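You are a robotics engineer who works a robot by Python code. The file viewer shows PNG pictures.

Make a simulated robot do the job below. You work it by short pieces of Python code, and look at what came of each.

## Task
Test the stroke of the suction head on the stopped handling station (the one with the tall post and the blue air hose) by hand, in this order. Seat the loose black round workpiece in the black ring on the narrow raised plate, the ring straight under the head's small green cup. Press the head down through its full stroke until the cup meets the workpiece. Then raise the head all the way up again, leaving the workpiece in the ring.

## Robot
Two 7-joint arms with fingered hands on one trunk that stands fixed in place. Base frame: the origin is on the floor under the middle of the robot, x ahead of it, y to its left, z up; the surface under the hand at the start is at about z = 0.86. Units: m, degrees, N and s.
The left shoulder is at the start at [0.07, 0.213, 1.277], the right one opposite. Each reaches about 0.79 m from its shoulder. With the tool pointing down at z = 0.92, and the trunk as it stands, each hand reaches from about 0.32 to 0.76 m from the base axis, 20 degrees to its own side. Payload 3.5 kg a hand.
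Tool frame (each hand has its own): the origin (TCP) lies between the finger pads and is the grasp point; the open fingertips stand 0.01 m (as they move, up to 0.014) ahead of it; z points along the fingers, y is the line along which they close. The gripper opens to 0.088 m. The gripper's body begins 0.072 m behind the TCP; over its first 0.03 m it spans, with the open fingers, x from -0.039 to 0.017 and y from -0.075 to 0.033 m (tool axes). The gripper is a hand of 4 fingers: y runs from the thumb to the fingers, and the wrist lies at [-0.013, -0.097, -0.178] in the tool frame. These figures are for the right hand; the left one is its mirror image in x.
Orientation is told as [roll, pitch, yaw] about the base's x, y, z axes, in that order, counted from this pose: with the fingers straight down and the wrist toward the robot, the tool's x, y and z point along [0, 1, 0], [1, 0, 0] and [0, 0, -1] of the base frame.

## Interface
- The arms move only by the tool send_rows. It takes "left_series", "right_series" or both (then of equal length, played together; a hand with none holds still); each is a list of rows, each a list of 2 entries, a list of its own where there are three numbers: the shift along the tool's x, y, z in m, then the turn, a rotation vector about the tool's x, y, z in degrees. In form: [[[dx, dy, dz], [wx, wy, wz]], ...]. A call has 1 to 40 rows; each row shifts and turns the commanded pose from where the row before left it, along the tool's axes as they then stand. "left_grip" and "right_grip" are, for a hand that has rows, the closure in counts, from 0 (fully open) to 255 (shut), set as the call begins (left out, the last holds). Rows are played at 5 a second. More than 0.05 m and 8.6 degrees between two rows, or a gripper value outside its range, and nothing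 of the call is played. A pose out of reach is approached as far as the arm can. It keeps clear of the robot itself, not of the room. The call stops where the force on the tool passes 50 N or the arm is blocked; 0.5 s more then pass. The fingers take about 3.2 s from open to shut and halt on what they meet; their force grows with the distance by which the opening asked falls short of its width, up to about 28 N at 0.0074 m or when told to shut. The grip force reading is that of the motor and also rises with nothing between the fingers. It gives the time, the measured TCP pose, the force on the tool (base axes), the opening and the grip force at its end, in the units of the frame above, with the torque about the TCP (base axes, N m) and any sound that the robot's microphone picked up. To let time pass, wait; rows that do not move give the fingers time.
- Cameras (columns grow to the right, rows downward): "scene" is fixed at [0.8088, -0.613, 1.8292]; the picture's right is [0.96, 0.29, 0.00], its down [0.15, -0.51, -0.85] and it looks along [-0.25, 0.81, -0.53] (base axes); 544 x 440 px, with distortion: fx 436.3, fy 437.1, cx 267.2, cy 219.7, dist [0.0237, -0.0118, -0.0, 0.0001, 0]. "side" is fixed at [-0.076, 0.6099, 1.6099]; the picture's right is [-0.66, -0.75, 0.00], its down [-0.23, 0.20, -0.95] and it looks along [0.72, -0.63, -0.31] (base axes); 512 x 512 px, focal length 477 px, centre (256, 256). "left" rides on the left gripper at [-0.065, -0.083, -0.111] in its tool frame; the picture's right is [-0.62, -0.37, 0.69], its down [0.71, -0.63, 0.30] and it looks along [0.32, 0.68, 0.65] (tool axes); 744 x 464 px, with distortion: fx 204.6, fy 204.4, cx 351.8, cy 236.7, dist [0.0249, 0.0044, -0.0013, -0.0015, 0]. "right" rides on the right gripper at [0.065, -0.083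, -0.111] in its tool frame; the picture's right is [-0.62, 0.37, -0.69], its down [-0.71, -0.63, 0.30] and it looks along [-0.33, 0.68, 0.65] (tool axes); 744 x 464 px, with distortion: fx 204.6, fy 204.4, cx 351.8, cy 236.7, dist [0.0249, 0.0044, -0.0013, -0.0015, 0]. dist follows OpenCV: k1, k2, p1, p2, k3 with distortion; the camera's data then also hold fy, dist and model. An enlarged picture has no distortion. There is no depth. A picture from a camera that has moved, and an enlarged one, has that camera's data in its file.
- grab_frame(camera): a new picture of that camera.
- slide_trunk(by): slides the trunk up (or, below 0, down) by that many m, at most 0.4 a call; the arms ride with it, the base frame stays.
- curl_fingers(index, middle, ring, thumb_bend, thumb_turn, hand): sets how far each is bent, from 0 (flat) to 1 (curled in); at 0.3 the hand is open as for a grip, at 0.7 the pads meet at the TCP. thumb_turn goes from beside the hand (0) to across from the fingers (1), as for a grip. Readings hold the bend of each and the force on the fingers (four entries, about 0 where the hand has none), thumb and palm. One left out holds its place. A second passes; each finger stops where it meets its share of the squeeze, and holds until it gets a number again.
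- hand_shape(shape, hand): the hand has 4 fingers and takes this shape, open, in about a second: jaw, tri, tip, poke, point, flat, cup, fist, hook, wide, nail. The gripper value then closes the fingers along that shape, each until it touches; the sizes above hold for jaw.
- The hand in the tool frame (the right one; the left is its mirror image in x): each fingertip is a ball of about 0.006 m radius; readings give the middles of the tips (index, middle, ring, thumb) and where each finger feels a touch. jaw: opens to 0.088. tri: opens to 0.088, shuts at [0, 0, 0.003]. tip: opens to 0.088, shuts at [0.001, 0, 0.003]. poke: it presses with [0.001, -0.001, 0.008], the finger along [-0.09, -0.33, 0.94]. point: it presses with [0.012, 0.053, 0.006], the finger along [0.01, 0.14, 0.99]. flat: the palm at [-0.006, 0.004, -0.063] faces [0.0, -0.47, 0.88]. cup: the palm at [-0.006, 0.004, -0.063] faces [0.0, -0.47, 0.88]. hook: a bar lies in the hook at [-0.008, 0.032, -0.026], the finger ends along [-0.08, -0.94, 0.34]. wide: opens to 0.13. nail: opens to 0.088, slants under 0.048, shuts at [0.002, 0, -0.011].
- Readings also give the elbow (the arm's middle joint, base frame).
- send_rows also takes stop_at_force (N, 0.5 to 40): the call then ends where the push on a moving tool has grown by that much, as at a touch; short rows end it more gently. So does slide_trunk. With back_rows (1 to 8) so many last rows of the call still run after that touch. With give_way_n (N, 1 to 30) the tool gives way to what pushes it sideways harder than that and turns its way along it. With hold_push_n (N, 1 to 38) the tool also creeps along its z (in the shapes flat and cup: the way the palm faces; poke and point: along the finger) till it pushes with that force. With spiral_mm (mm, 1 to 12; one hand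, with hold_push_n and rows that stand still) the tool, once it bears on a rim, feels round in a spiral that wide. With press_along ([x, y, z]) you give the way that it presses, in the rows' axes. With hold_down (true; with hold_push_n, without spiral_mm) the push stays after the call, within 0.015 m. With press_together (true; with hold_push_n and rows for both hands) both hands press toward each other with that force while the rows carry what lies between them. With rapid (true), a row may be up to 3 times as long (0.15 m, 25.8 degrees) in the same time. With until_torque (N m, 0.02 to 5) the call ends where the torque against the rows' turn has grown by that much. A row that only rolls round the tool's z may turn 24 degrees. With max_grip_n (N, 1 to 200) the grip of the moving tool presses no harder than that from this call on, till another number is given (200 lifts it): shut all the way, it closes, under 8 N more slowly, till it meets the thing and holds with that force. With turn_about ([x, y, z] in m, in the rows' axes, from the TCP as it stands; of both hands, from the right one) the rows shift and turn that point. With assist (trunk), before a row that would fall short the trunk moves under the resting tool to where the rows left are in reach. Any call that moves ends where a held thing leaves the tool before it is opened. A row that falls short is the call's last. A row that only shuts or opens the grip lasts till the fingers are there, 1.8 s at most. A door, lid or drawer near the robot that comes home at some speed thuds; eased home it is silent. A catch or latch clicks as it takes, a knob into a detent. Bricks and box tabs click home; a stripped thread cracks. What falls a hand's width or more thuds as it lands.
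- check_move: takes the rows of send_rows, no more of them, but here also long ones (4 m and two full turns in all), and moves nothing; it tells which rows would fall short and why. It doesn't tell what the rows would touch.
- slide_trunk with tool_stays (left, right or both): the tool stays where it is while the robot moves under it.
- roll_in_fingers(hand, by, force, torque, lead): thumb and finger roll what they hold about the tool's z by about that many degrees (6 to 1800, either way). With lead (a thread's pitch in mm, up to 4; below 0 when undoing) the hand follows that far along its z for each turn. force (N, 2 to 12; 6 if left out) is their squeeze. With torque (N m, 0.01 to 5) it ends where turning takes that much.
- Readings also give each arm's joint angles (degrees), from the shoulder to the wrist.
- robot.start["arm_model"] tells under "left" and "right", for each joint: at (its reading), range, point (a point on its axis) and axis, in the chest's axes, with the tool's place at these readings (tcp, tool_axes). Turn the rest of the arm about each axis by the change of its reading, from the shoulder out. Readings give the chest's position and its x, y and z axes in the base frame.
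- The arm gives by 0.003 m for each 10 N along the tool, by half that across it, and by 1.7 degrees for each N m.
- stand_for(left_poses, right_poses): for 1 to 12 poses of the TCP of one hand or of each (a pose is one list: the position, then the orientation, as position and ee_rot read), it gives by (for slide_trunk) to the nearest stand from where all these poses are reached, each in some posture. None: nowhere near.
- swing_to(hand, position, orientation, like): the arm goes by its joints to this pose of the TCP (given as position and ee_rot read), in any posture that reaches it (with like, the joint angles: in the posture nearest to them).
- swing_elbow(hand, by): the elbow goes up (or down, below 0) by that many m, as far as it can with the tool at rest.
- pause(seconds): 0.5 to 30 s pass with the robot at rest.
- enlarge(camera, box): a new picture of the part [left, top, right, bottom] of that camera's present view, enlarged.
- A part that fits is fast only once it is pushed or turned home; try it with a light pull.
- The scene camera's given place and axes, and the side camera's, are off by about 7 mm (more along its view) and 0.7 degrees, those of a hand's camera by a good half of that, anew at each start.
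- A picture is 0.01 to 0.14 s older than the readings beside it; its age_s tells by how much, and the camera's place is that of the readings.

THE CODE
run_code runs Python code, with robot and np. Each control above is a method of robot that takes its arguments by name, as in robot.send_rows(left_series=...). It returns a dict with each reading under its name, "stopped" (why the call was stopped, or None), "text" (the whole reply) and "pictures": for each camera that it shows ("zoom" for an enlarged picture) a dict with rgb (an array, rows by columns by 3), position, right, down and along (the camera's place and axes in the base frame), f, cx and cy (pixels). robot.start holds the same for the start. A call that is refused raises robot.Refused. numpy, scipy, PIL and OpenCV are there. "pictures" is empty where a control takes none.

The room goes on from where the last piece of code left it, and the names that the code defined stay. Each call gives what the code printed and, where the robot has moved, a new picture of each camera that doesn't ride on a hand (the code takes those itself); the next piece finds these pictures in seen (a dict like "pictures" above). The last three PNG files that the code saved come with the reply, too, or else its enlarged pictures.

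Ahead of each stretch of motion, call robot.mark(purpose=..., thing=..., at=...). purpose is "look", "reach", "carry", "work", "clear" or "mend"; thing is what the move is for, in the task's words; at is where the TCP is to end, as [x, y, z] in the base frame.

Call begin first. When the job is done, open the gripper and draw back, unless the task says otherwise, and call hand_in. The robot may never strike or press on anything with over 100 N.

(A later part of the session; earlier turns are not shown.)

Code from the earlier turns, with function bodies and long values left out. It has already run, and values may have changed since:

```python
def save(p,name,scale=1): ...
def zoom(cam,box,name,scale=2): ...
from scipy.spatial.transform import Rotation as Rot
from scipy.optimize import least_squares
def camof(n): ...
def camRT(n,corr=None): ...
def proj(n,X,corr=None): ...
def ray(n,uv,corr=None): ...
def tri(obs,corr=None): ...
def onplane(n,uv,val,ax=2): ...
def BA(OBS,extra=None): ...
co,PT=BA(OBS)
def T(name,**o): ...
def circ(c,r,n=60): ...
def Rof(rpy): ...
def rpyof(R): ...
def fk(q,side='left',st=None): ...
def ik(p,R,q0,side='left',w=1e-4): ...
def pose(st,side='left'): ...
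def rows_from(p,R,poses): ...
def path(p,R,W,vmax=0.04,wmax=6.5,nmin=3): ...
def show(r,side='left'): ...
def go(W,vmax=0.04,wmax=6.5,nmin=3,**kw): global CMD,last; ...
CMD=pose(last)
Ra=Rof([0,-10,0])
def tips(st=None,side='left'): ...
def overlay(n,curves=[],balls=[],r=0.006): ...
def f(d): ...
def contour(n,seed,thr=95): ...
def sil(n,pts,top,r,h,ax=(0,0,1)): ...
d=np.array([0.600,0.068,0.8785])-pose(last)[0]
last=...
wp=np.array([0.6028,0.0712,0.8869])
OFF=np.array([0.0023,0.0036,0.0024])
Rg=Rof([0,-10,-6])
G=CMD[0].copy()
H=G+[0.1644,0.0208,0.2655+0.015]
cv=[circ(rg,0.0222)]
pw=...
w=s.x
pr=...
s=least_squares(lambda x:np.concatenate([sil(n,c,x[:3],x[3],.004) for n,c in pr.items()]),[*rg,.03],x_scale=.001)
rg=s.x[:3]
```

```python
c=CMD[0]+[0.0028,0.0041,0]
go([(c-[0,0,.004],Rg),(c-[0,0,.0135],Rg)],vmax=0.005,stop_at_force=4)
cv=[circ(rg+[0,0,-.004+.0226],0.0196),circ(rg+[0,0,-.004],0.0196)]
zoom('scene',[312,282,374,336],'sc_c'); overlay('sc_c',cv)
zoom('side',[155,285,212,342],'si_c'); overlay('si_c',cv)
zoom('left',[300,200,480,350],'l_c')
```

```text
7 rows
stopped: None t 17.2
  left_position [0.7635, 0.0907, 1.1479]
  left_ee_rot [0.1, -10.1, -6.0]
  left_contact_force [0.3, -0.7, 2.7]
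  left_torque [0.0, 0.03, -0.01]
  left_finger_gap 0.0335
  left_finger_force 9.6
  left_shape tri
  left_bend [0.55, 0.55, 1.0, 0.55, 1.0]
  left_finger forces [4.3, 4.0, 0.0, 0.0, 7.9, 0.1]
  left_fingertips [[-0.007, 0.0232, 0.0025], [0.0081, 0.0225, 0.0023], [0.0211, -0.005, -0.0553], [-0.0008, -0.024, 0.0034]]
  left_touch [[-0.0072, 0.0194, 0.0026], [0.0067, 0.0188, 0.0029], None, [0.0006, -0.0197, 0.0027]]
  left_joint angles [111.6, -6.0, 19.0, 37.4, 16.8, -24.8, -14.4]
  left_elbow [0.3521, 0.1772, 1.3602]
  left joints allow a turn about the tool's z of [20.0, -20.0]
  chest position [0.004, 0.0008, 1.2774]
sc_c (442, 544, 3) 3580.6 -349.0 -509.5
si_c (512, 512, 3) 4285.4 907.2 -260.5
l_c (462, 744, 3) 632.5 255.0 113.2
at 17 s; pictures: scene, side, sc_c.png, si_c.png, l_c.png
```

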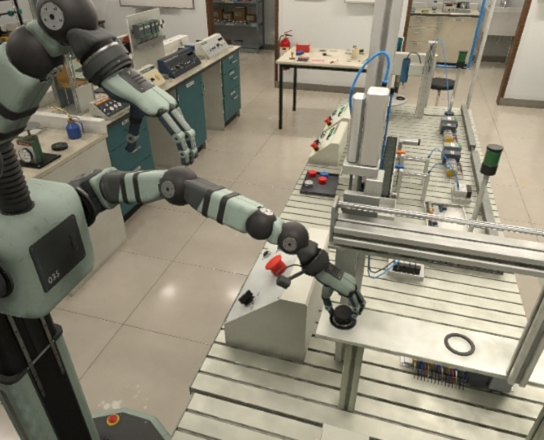

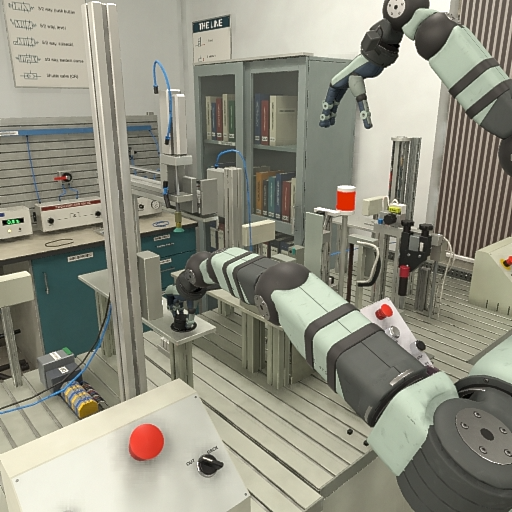

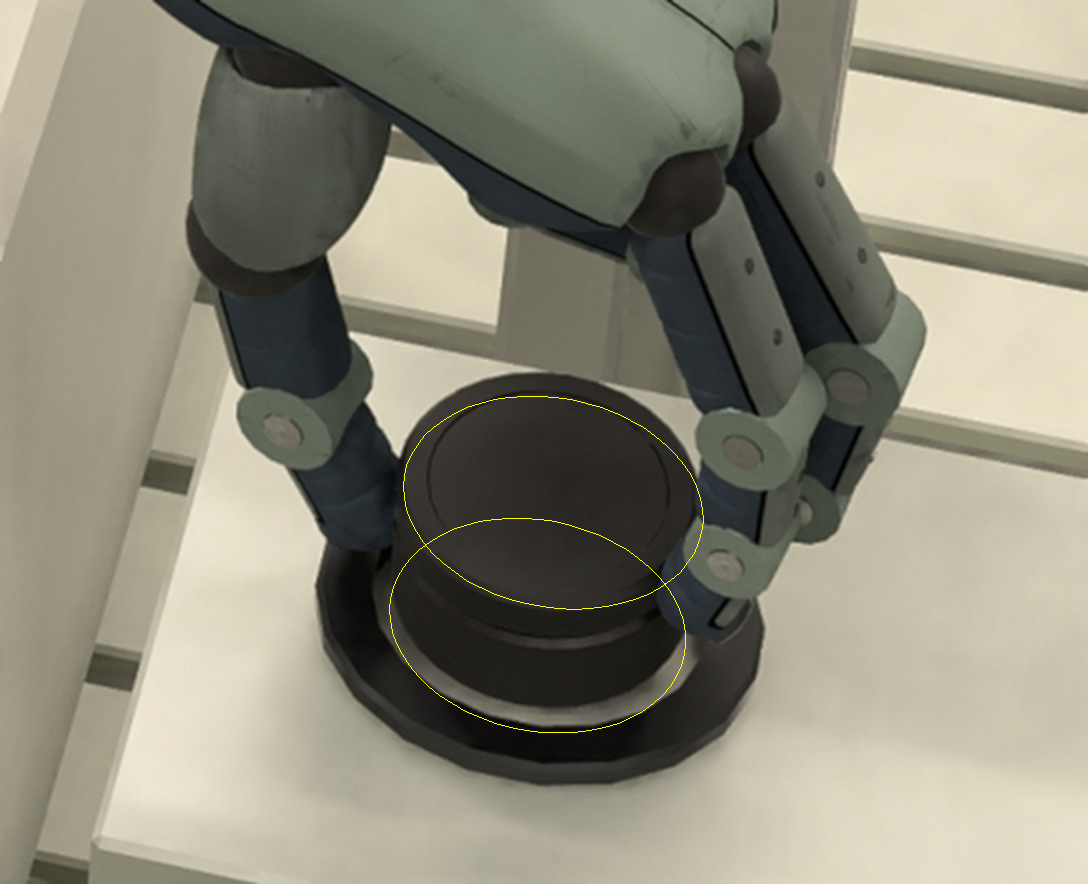

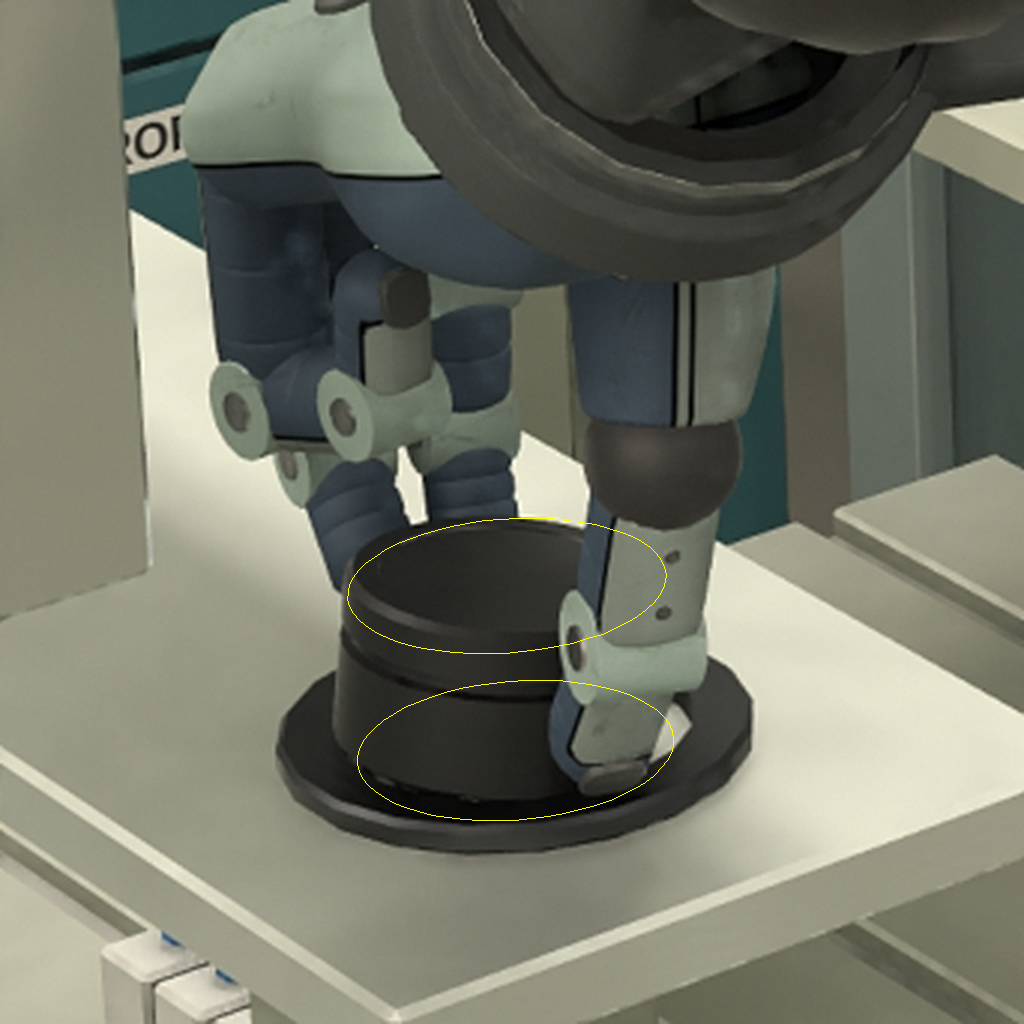

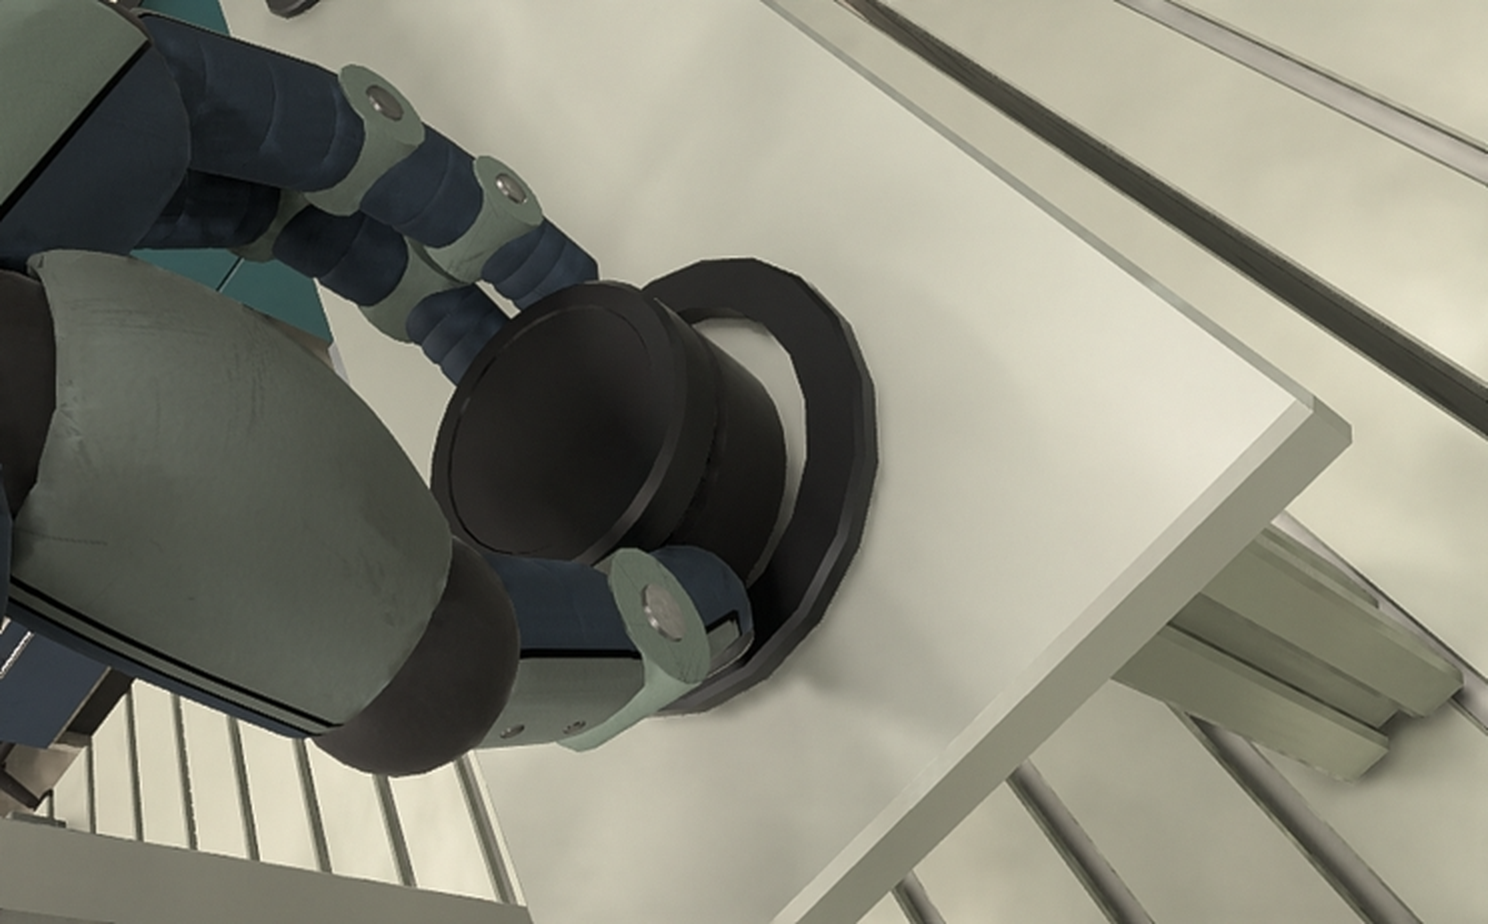

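```python
pw={'sc_c':np.array([(540,373),(470,383),(420,417),(399,458),(610,388),(670,429),(555,707),(490,696),(440,670),(405,635),(620,694),(660,670),(684,635)],float),
    'si_c':np.array([(500,518),(420,525),(370,542),(345,570),(339,650),(334,715),(570,527),(470,793)],float)}
s=least_squares(lambda x:np.concatenate([sil(n,c,x[:3],.0196,.0227,(x[3],x[4],1)) for n,c in pw.items()]),[.765,.092,1.155,0,-.05],x_scale=[.001]*3+[.02]*2); print(s.x,s.fun.round(1)); w=s.x
ax=np.array([w[3],w[4],1]);ax/=np.linalg.norm(ax); b=w[:3]-.0227*ax; print('bottom centre rel. ring floor',b-(rg-[0,0,.004]))
```

```text
[ 0.7648  0.093   1.1554 -0.0022 -0.1474] [-1.4  1.1  2.7  3.  -1.1  0.3 -0.8 -0.6  0.9  3.7 -0.1  2.7  3.5  0.3 -1.5 -0.3  1.9  1.6  1.5 -0.2 -3.6]
bottom centre rel. ring floor [-0.0007  0.0037  0.0025]
at 17 s; pictures: none, as the robot has not moved
```

```python
c=CMD[0]+[0.0004,-0.0023,0.0003]
go([(c,Rg),(c-[0,0,.0023],Rg)],vmax=0.003,stop_at_force=4)
zoom('scene',[312,282,374,336],'sc_c'); overlay('sc_c',cv)
zoom('side',[155,285,212,342],'si_c'); overlay('si_c',cv)
zoom('left',[300,200,480,350],'l_c')
```

```text
5 rows
stopped: None t 18.3
  left_position [0.7654, 0.0914, 1.1475]
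  left_ee_rot [0.1, -10.1, -5.9]
  left_contact_force [-2.3, -0.2, 4.3]
  left_torque [0.04, 0.07, 0.01]
  left_finger_gap 0.0335
  left_finger_force 9.9
  left_shape tri
  left_bend [0.55, 0.55, 1.0, 0.55, 1.0]
  left_finger forces [4.2, 5.0, 0.0, 0.0, 10.3, 0.0]
  left_fingertips [[-0.0069, 0.0218, 0.0043], [0.0066, 0.0216, 0.0032], [0.0211, -0.005, -0.0553], [-0.0008, -0.0232, 0.0024]]
  left_touch [[-0.0073, 0.0192, 0.0031], [0.0062, 0.0188, 0.002], None, [0.0001, -0.0201, 0.0028]]
  left_joint angles [110.9, -6.4, 18.7, 35.9, 16.9, -25.4, -14.4]
  left_elbow [0.353, 0.1707, 1.354]
  left joints allow a turn about the tool's z of [20.0, -20.0]
  chest position [0.0047, 0.0002, 1.2773]
sc_c (442, 544, 3) 3580.6 -349.0 -509.5
si_c (512, 512, 3) 4285.4 907.2 -260.5
l_c (462, 744, 3) 632.5 255.0 113.2
at 18 s; pictures: scene, side, sc_c.png, si_c.png, l_c.png
```

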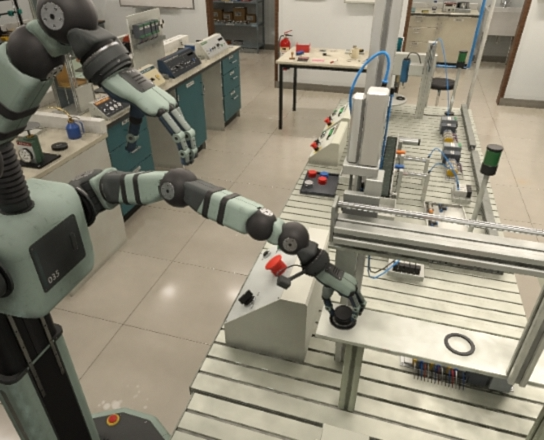

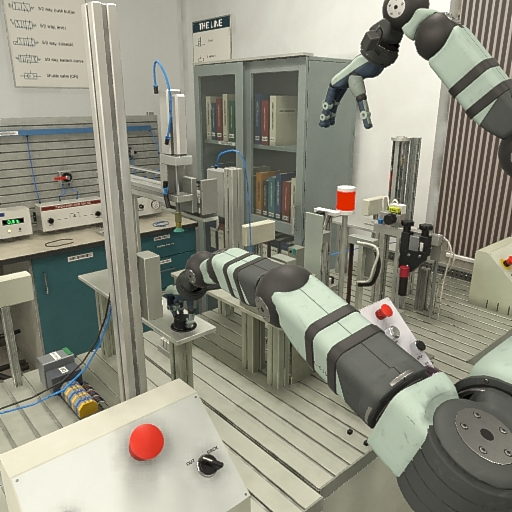

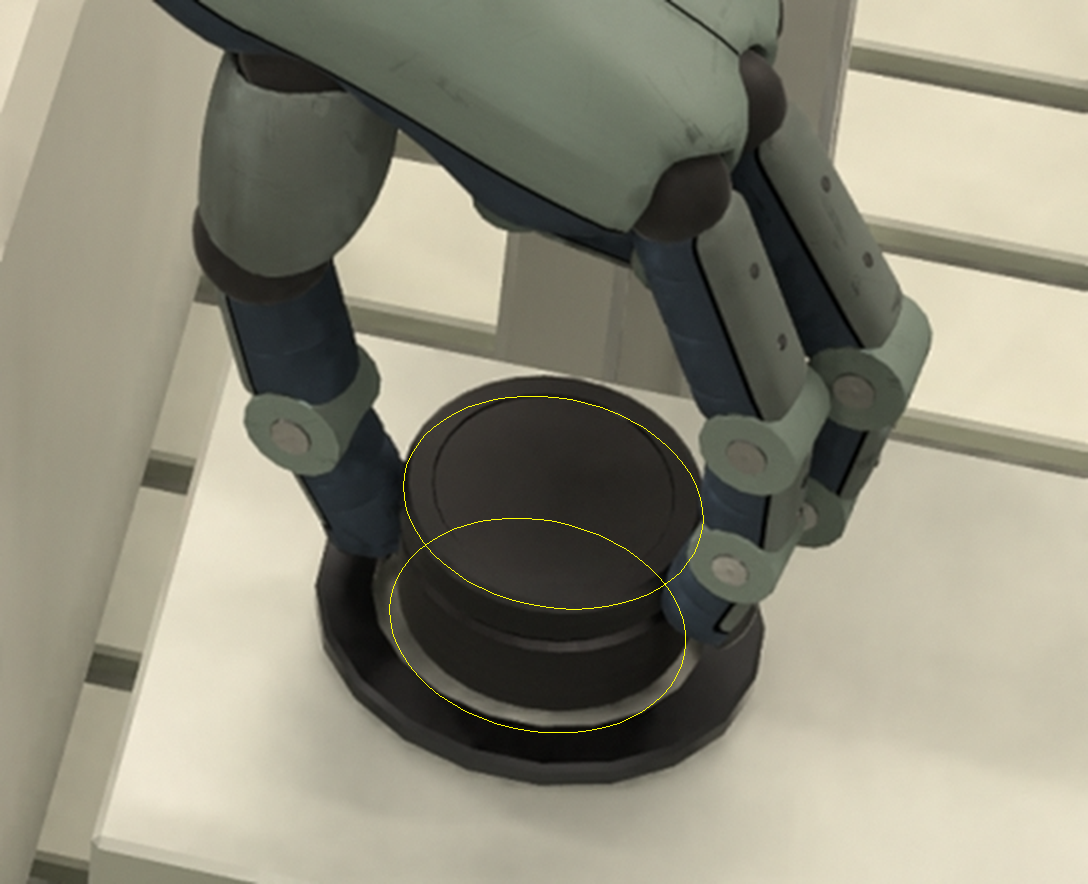

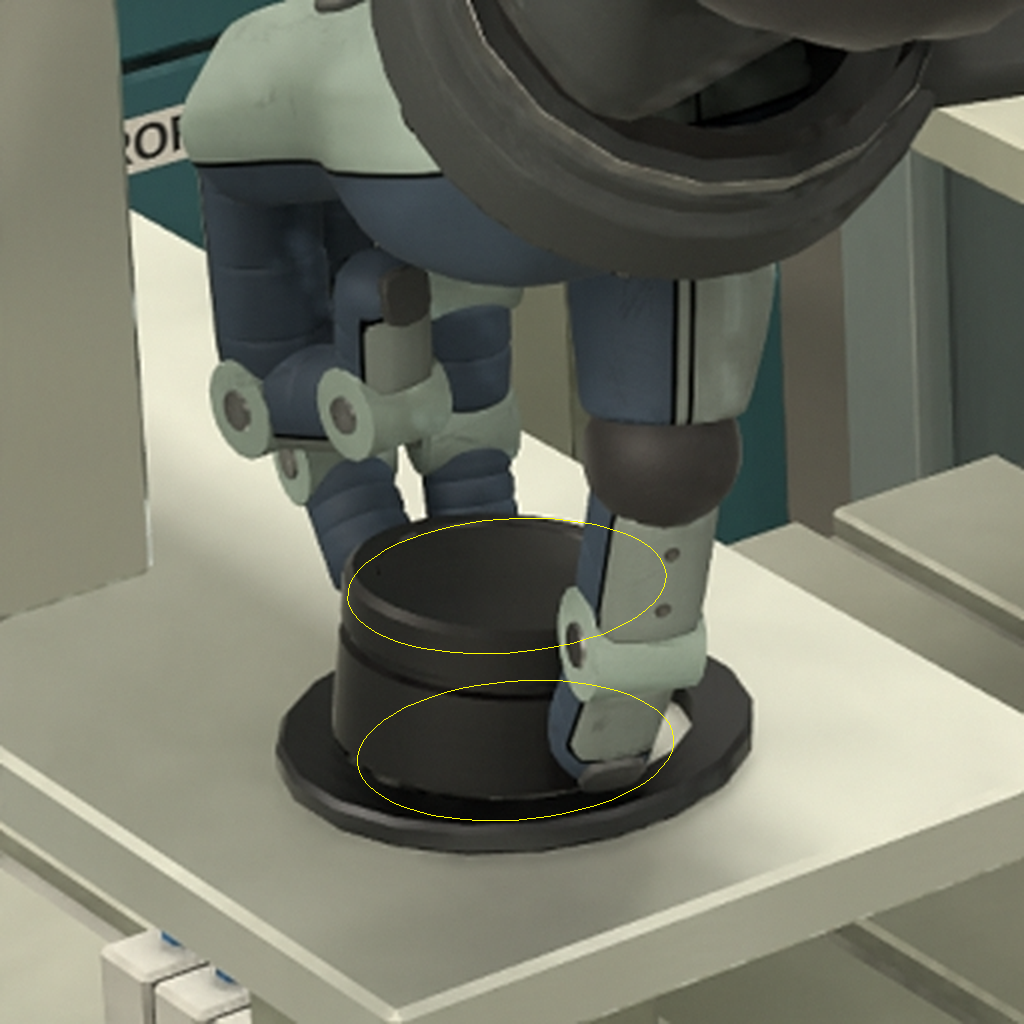

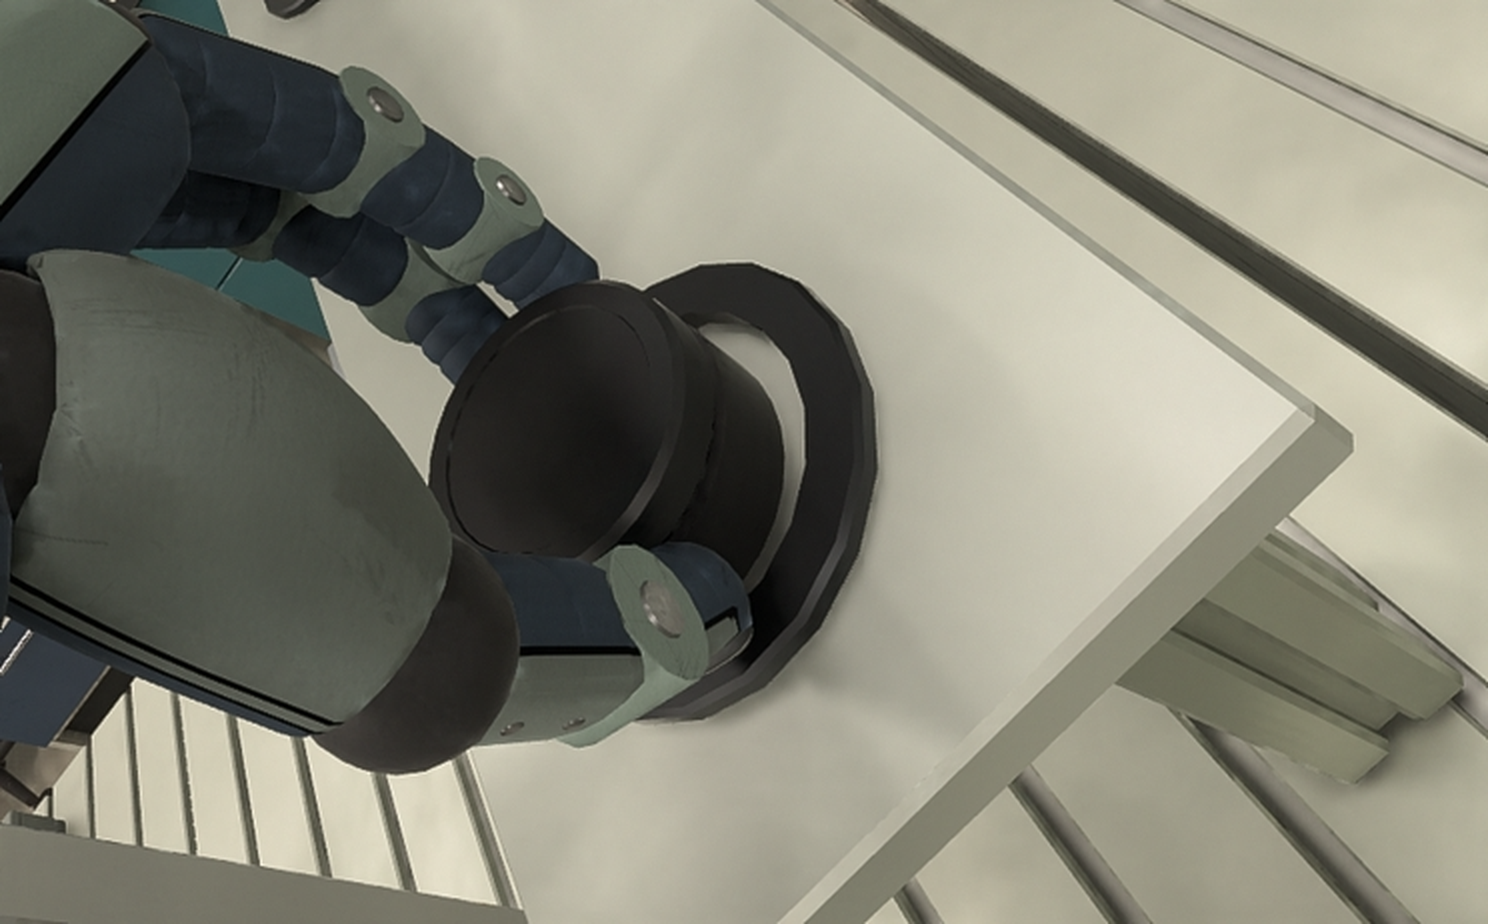

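```python
Rg2=Rot.from_euler('x',-4,degrees=True).as_matrix()@Rg
c=CMD[0]+[-0.0008,-0.0022,0.002]
go([(c,Rg2),(c-[0,0,.0015],Rg2)],vmax=0.003,wmax=2,stop_at_force=4)
zoom('scene',[312,282,374,336],'sc_c'); overlay('sc_c',cv)
zoom('side',[155,285,212,342],'si_c'); overlay('si_c',cv)
zoom('left',[300,200,480,350],'l_c')
```

```text
6 rows
stopped: stopped in row 4 (left hand): the force on the tool changed by as much as was asked; the commanded pose now lies on the row's line, as far along as the tool got t 19.7
  left_position [0.7647, 0.0879, 1.1465]
  left_ee_rot [-1.5, -10.1, -5.5]
  left_contact_force [0.0, 0.4, 2.9]
  left_torque [-0.02, 0.03, -0.01]
  left_finger_gap 0.0339
  left_finger_force 9.6
  left_shape tri
  left_bend [0.55, 0.55, 1.0, 0.54, 1.0]
  left_finger forces [4.4, 5.4, 0.0, 0.0, 10.1, 0.0]
  left_fingertips [[-0.0069, 0.0218, 0.0043], [0.0065, 0.023, 0.003], [0.0211, -0.005, -0.0553], [0.0002, -0.0242, 0.0024]]
  left_touch [[-0.0074, 0.0191, 0.003], [0.0058, 0.0187, 0.0013], None, [0.0004, -0.0214, 0.0044]]
  left_joint angles [111.3, -5.5, 19.8, 37.3, 16.3, -24.7, -13.8]
  left_elbow [0.3522, 0.1743, 1.3576]
  left joints allow a turn about the tool's z of [20.0, -20.0]
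  chest position [0.0052, 0.0009, 1.2766]
sc_c (442, 544, 3) 3580.6 -349.0 -509.5
si_c (512, 512, 3) 4285.4 907.2 -260.5
l_c (462, 744, 3) 632.5 255.0 113.2
at 20 s; pictures: scene, side, sc_c.png, si_c.png, l_c.png
```

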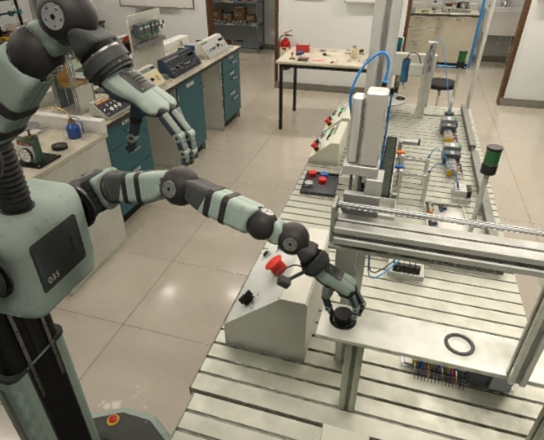

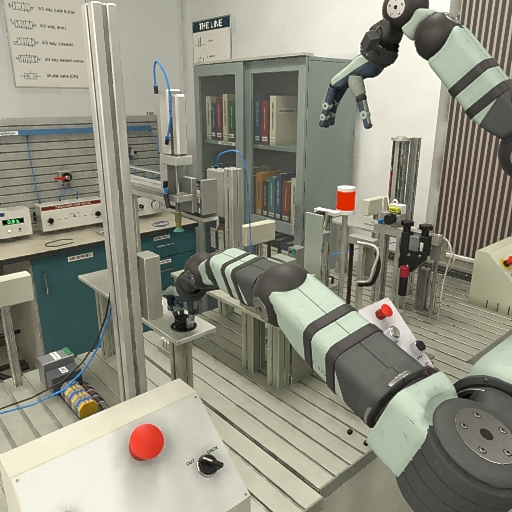

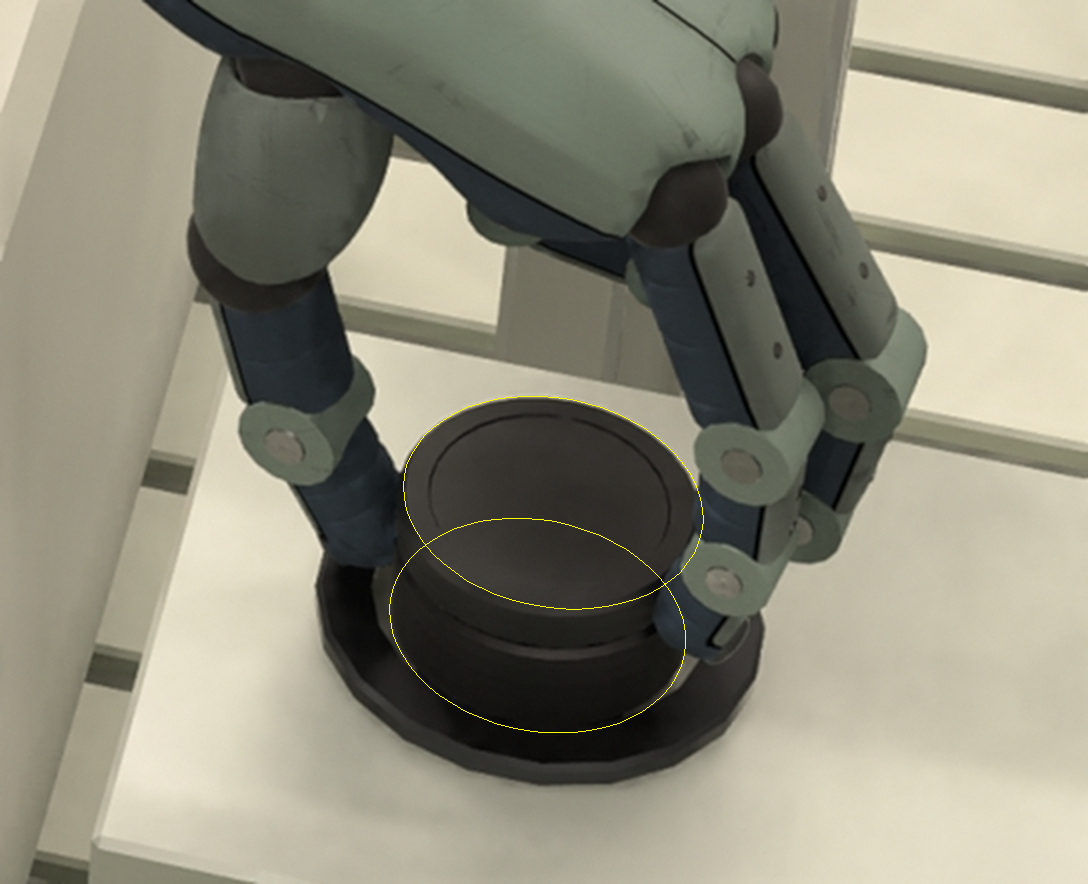

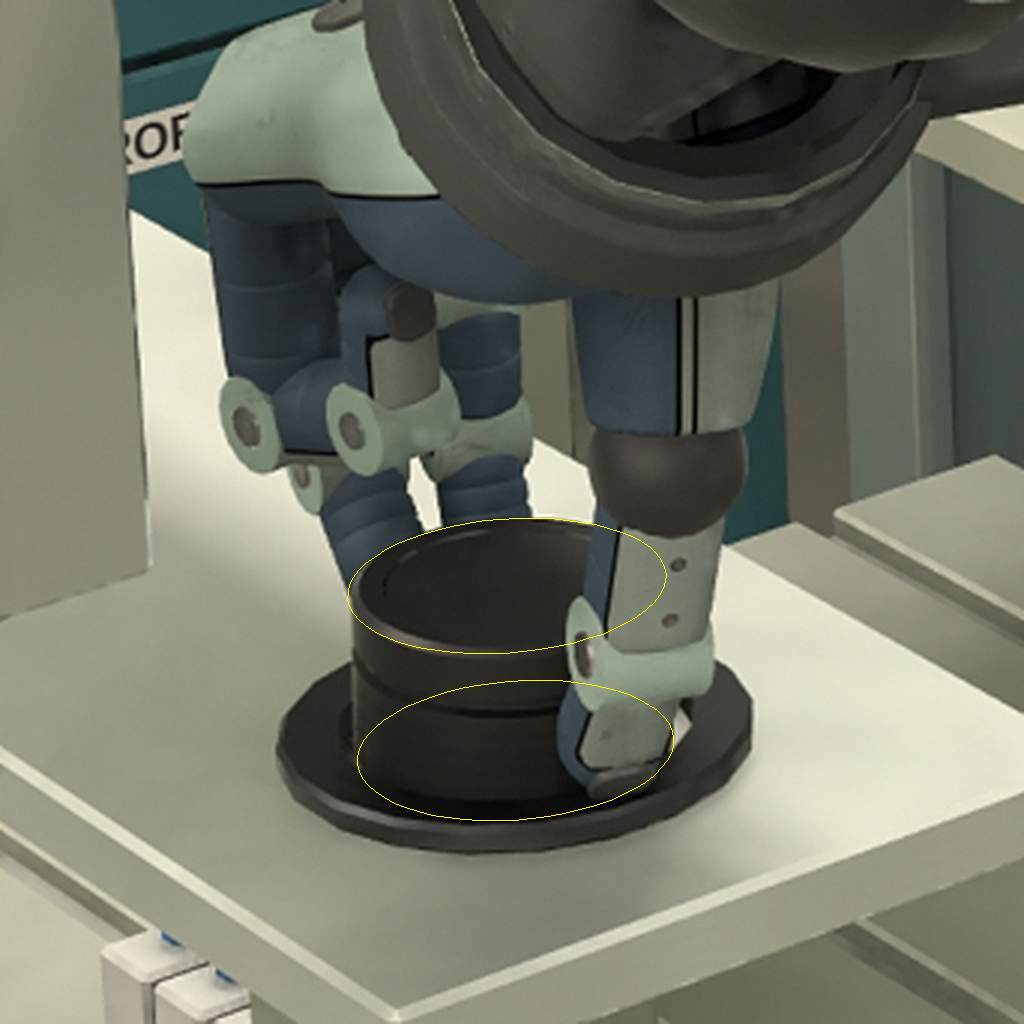

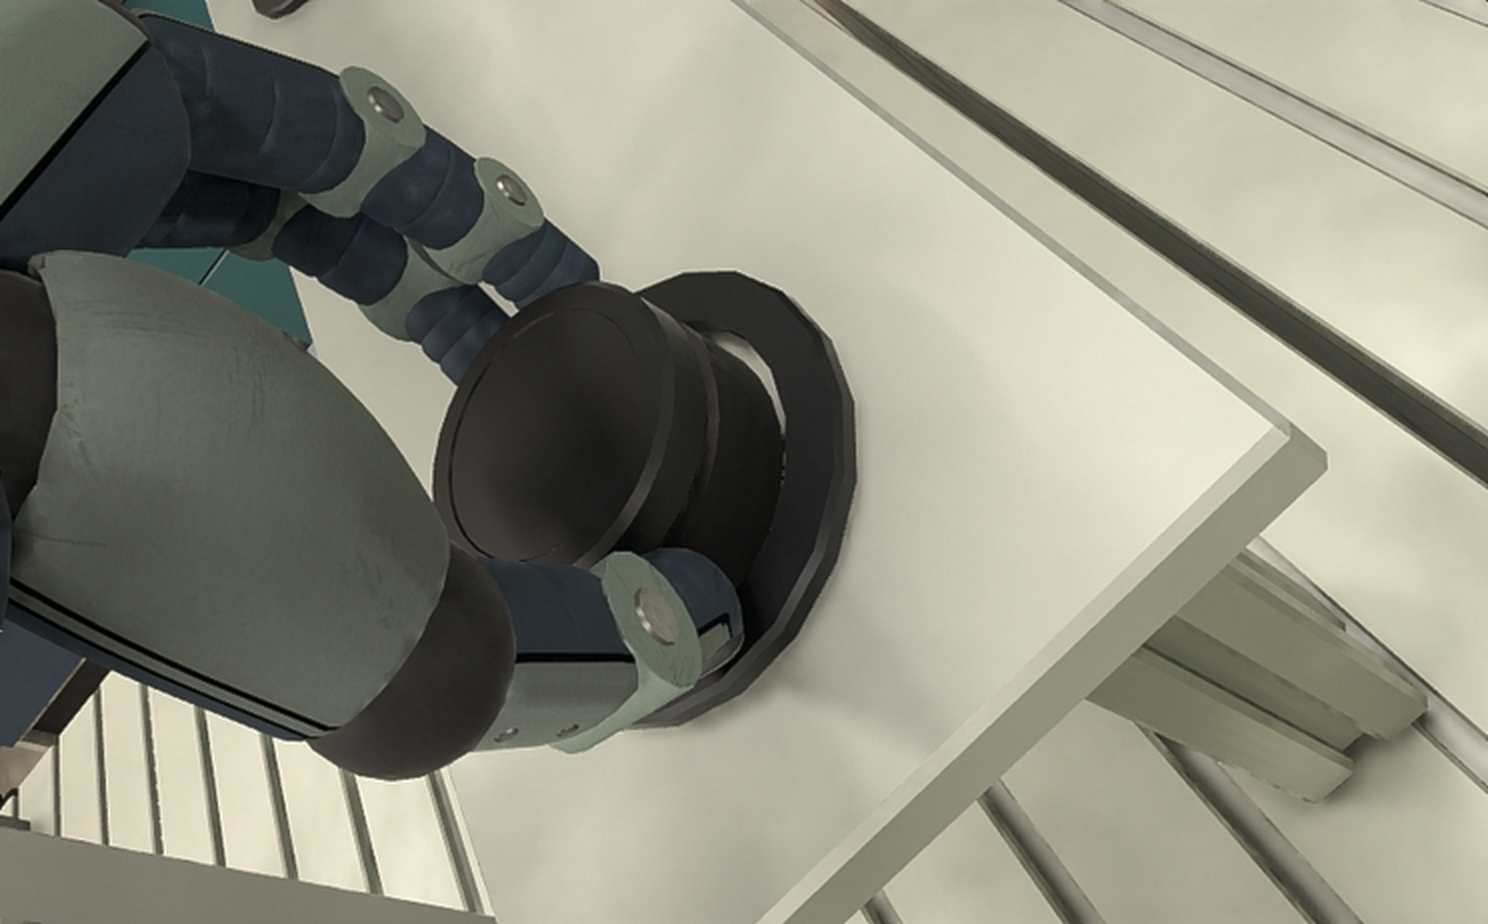

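```python
robot.mark(purpose='clear',thing='black round workpiece in the ring',at=[0.725,0.086,1.215])
p,R=pose(last); CMD=(p-[0,0,.001],R)
rows=rows_from(CMD[0],CMD[1],[(CMD[0]+[0,0,.0004*i],R) for i in (1,2,3,4,5)])
last=robot.send_rows(left_series=rows,left_grip=100); CMD=(CMD[0]+[0,0,.002],R); show(last)
assert last['left_finger_gap']>0.044
go([(CMD[0]+[-0.001,0,0.03],R),([0.725,0.086,1.215],Rof([0,-25,-4]))],vmax=0.02)
robot.mark(purpose='reach',thing='suction head',at=[0.743,0.081,1.424])
last=robot.hand_shape(shape='tip',hand='left'); print(last['left_fingertips'],last['left_bend'])
Rh=Rof([0,-85,0])
go([([0.69,0.083,1.31],Rof([0,-55,-2])),([0.695,0.081,1.40],Rof([0,-80,0])),([0.712,0.081,1.424],Rh)],vmax=0.035,left_grip=160)
zoom('scene',[290,150,390,240],'sc_d'); overlay('sc_d',[],tips()+OFF)
zoom('side',[150,160,230,240],'si_d'); overlay('si_d',[],tips()+OFF)
zoom('left',[260,150,500,350],'l_d'); overlay('l_d',[],tips())
```

```text
stopped: None t 21.9
  left_position [0.7648, 0.0878, 1.1484]
  left_ee_rot [-2.3, -10.4, -5.5]
  left_contact_force [-0.1, -0.7, -0.2]
  left_torque [0.03, 0.01, 0.02]
  left_finger_gap 0.0546
  left_finger_force 0.1
  left_shape tri
  left_bend [0.45, 0.46, 0.95, 0.46, 0.99]
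  left_finger forces [0.1, 0.1, 0.0, 0.0, 0.0, 0.0]
  left_fingertips [[-0.0082, 0.0323, 0.004], [0.0071, 0.033, 0.0034], [0.0214, -0.0062, -0.0464], [-0.0004, -0.0343, 0.0012]]
  left_joint angles [111.8, -5.1, 20.3, 38.2, 16.1, -24.1, -13.5]
  left_elbow [0.3502, 0.1757, 1.362]
  left joints allow a turn about the tool's z of [20.0, -20.0]
  chest position [0.0057, 0.001, 1.2766]
8 rows
stopped: None t 24.4
  left_position [0.7252, 0.0864, 1.2174]
  left_ee_rot [-0.6, -25.1, -4.1]
  left_contact_force [0.5, 0.1, -0.3]
  left_torque [-0.04, 0.01, -0.04]
  left_finger_gap 0.0546
  left_finger_force 0.1
  left_shape tri
  left_bend [0.45, 0.46, 0.95, 0.46, 0.99]
  left_finger forces [0.0, 0.0, 0.0, 0.0, 0.0, 0.0]
  left_fingertips [[-0.0082, 0.0323, 0.004], [0.0071, 0.033, 0.0034], [0.0214, -0.0062, -0.0464], [-0.0004, -0.0343, 0.0012]]
  left_joint angles [132.2, 0.1, 23.9, 73.9, 18.4, 4.8, -8.5]
  left_elbow [0.3085, 0.2018, 1.4571]
  left joints allow a turn about the tool's z of [80.0, -50.0]
  chest position [0.0053, 0.0012, 1.2766]
[[-0.0003, 0.0479, 0.0015], [0.0086, -0.0033, -0.0365], [0.0214, -0.0062, -0.0464], [0.0002, -0.0496, 0.0006]] [0.32, 0.9, 0.95, 0.35, 0.98]
13 rows
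stopped: None t 28.7
  left_position [0.7106, 0.0845, 1.4244]
  left_ee_rot [-11.9, -85.0, 11.6]
  left_contact_force [-0.6, 0.2, -0.5]
  left_torque [-0.05, -0.02, 0.02]
  left_finger_gap 0.0327
  left_finger_force 0.0
  left_shape tip
  left_bend [0.55, 0.93, 0.95, 0.56, 1.0]
  left_finger forces [0.0, 0.0, 0.0, 0.0, 0.0, 0.1]
  left_fingertips [[-0.0001, 0.0224, 0.0031], [0.0082, -0.0034, -0.039], [0.0214, -0.0062, -0.0464], [-0.0004, -0.0228, 0.0038]]
  left_joint angles [139.2, -3.6, 23.8, 84.1, 27.9, 67.7, 5.1]
  left_elbow [0.281, 0.1807, 1.4815]
  left joints allow a turn about the tool's z of [10.0, -130.0]
  chest position [0.0052, 0.001, 1.2766]
sc_d (442, 544, 3) 2147.0 -85.9 342.0
si_d (512, 512, 3) 3053.3 678.4 614.4
l_d (462, 744, 3) 474.9 307.5 200.0
at 29 s; pictures: scene, side, sc_d.png, si_d.png, l_d.png
```

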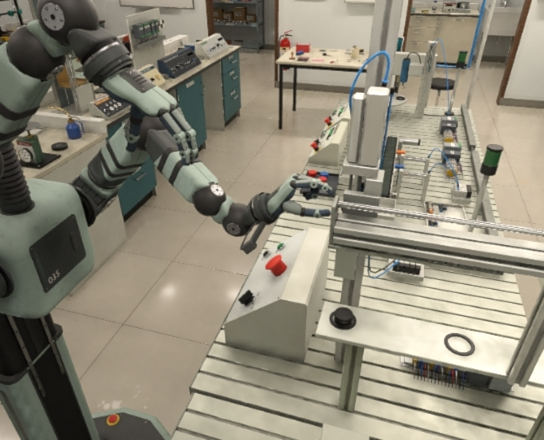

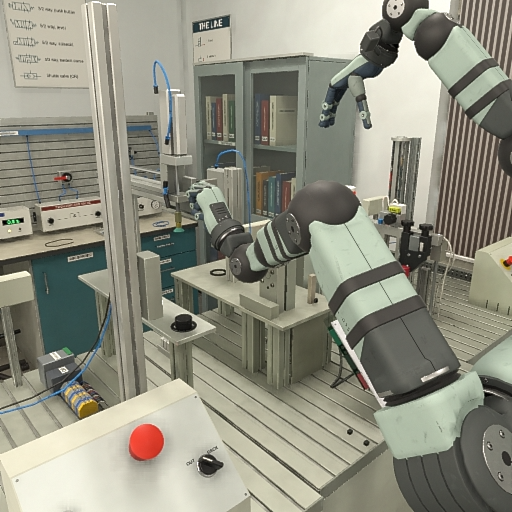

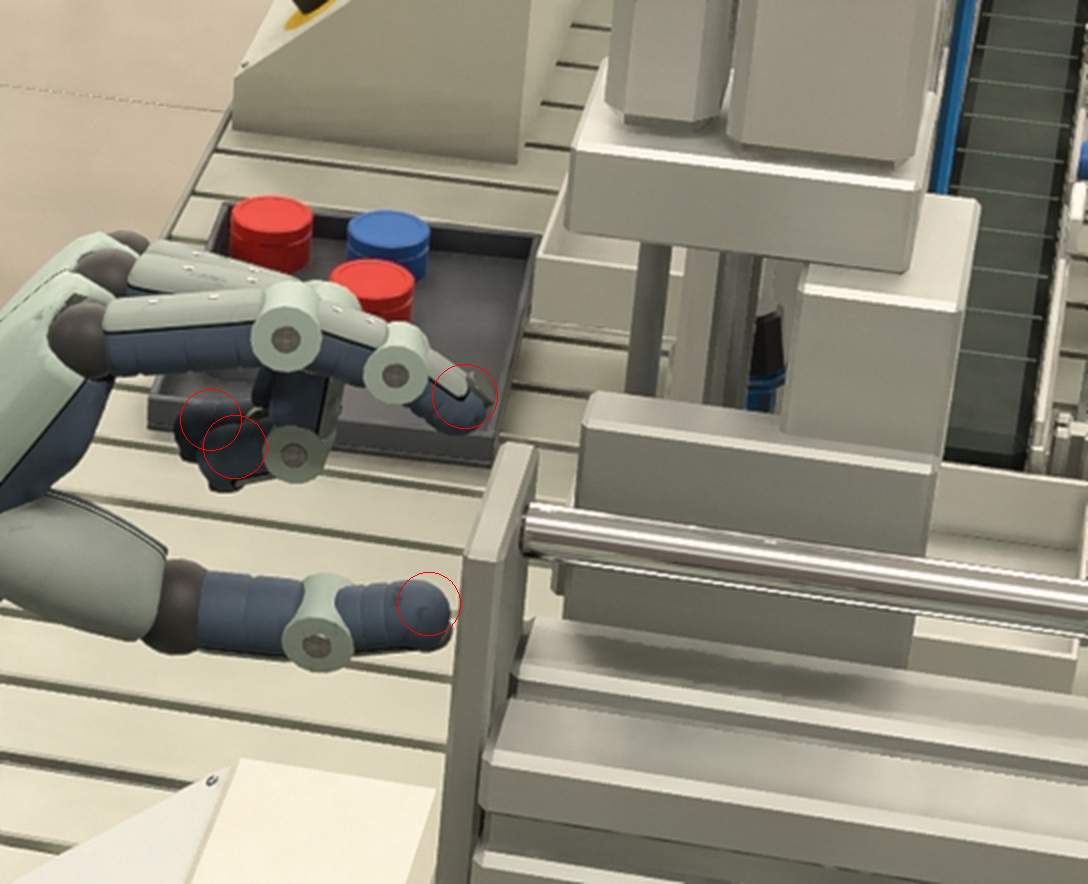

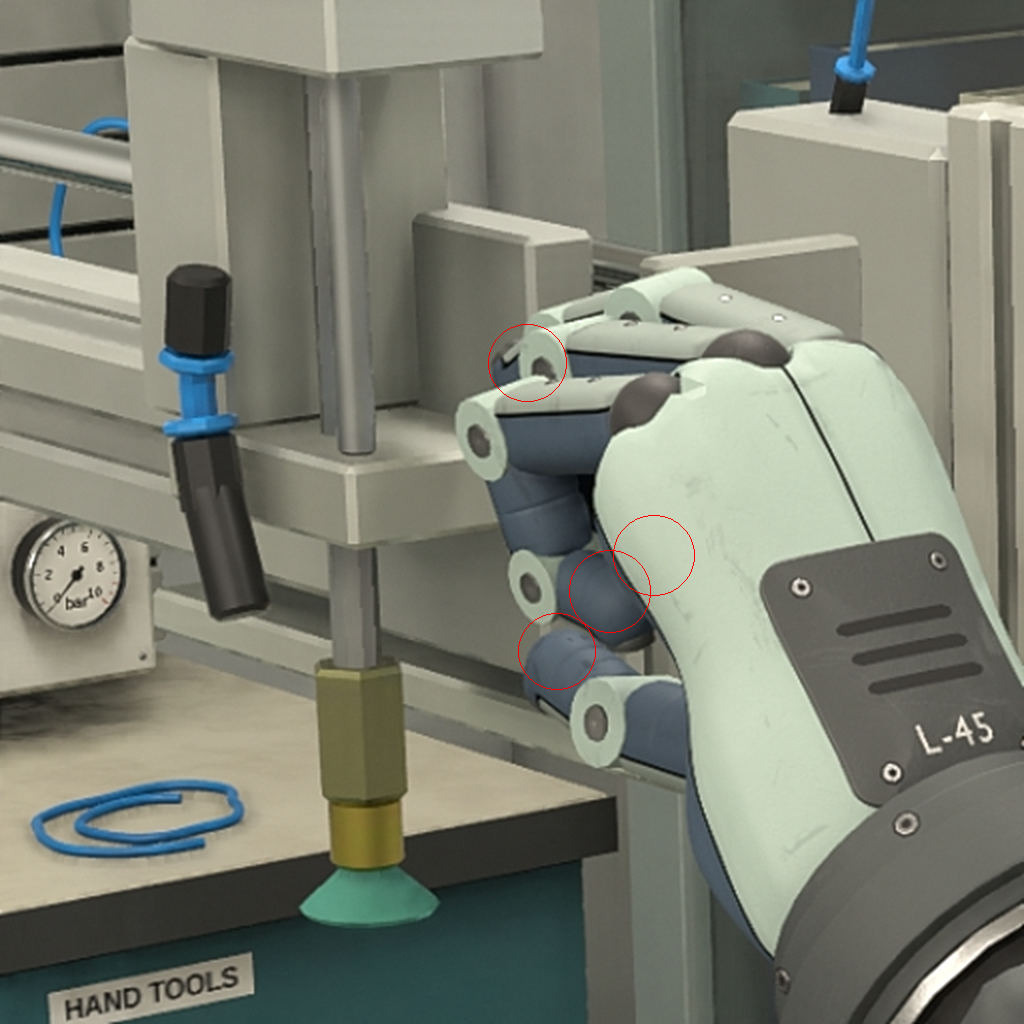

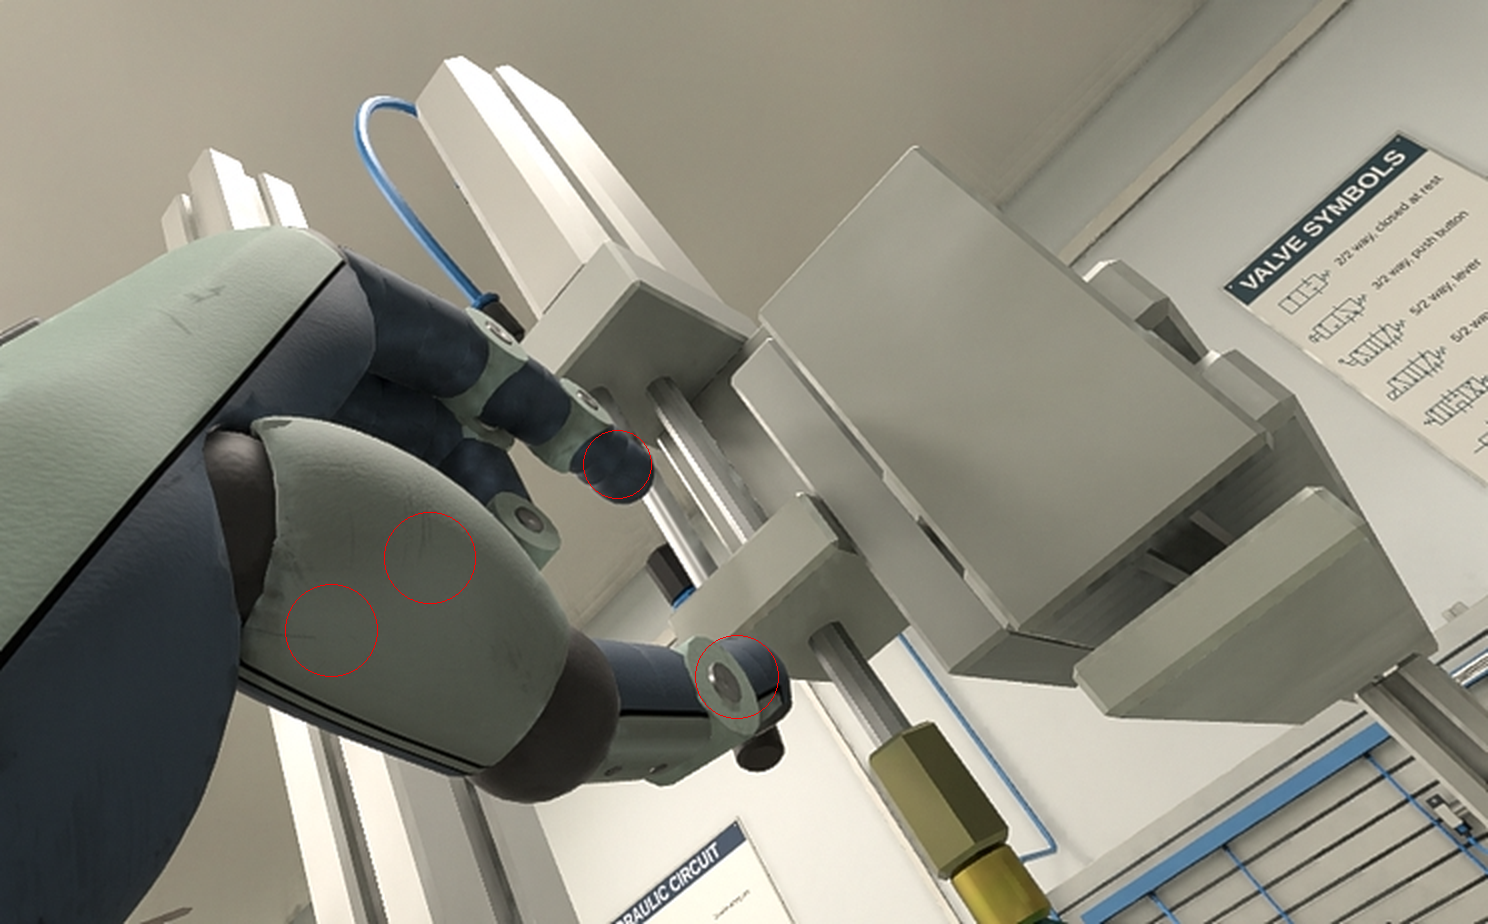

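```python
a=T('index',sc_d=(460,402),si_d=(530,372)); b=T('thumb',sc_d=(420,612),si_d=(560,665)); print(tips(),CMD[0])
zoom('right',[220,60,330,170],'r_d'); overlay('r_d',[[PT['lb_p'],PT['lb_m']]],[a,b])
zoom('side',[155,285,212,342],'si_c'); overlay('si_c',cv)
```

```text
index [0.7171 0.0885 1.4475] [array([ 0.2, -0.3]), array([0.3, 0.3])]
thumb [0.7132 0.0876 1.4018] [array([ 0.8, -1. ]), array([1.1, 1.1])]
[[0.7156 0.0848 1.4465]
 [0.6715 0.0929 1.4242]
 [0.6639 0.1061 1.4218]
 [0.7124 0.0837 1.4014]] [0.712 0.081 1.424]
r_d (462, 744, 3) 881.6 696.4 744.0
si_c (512, 512, 3) 4285.4 907.2 -260.5
at 29 s; pictures: r_d.png, si_c.png
```

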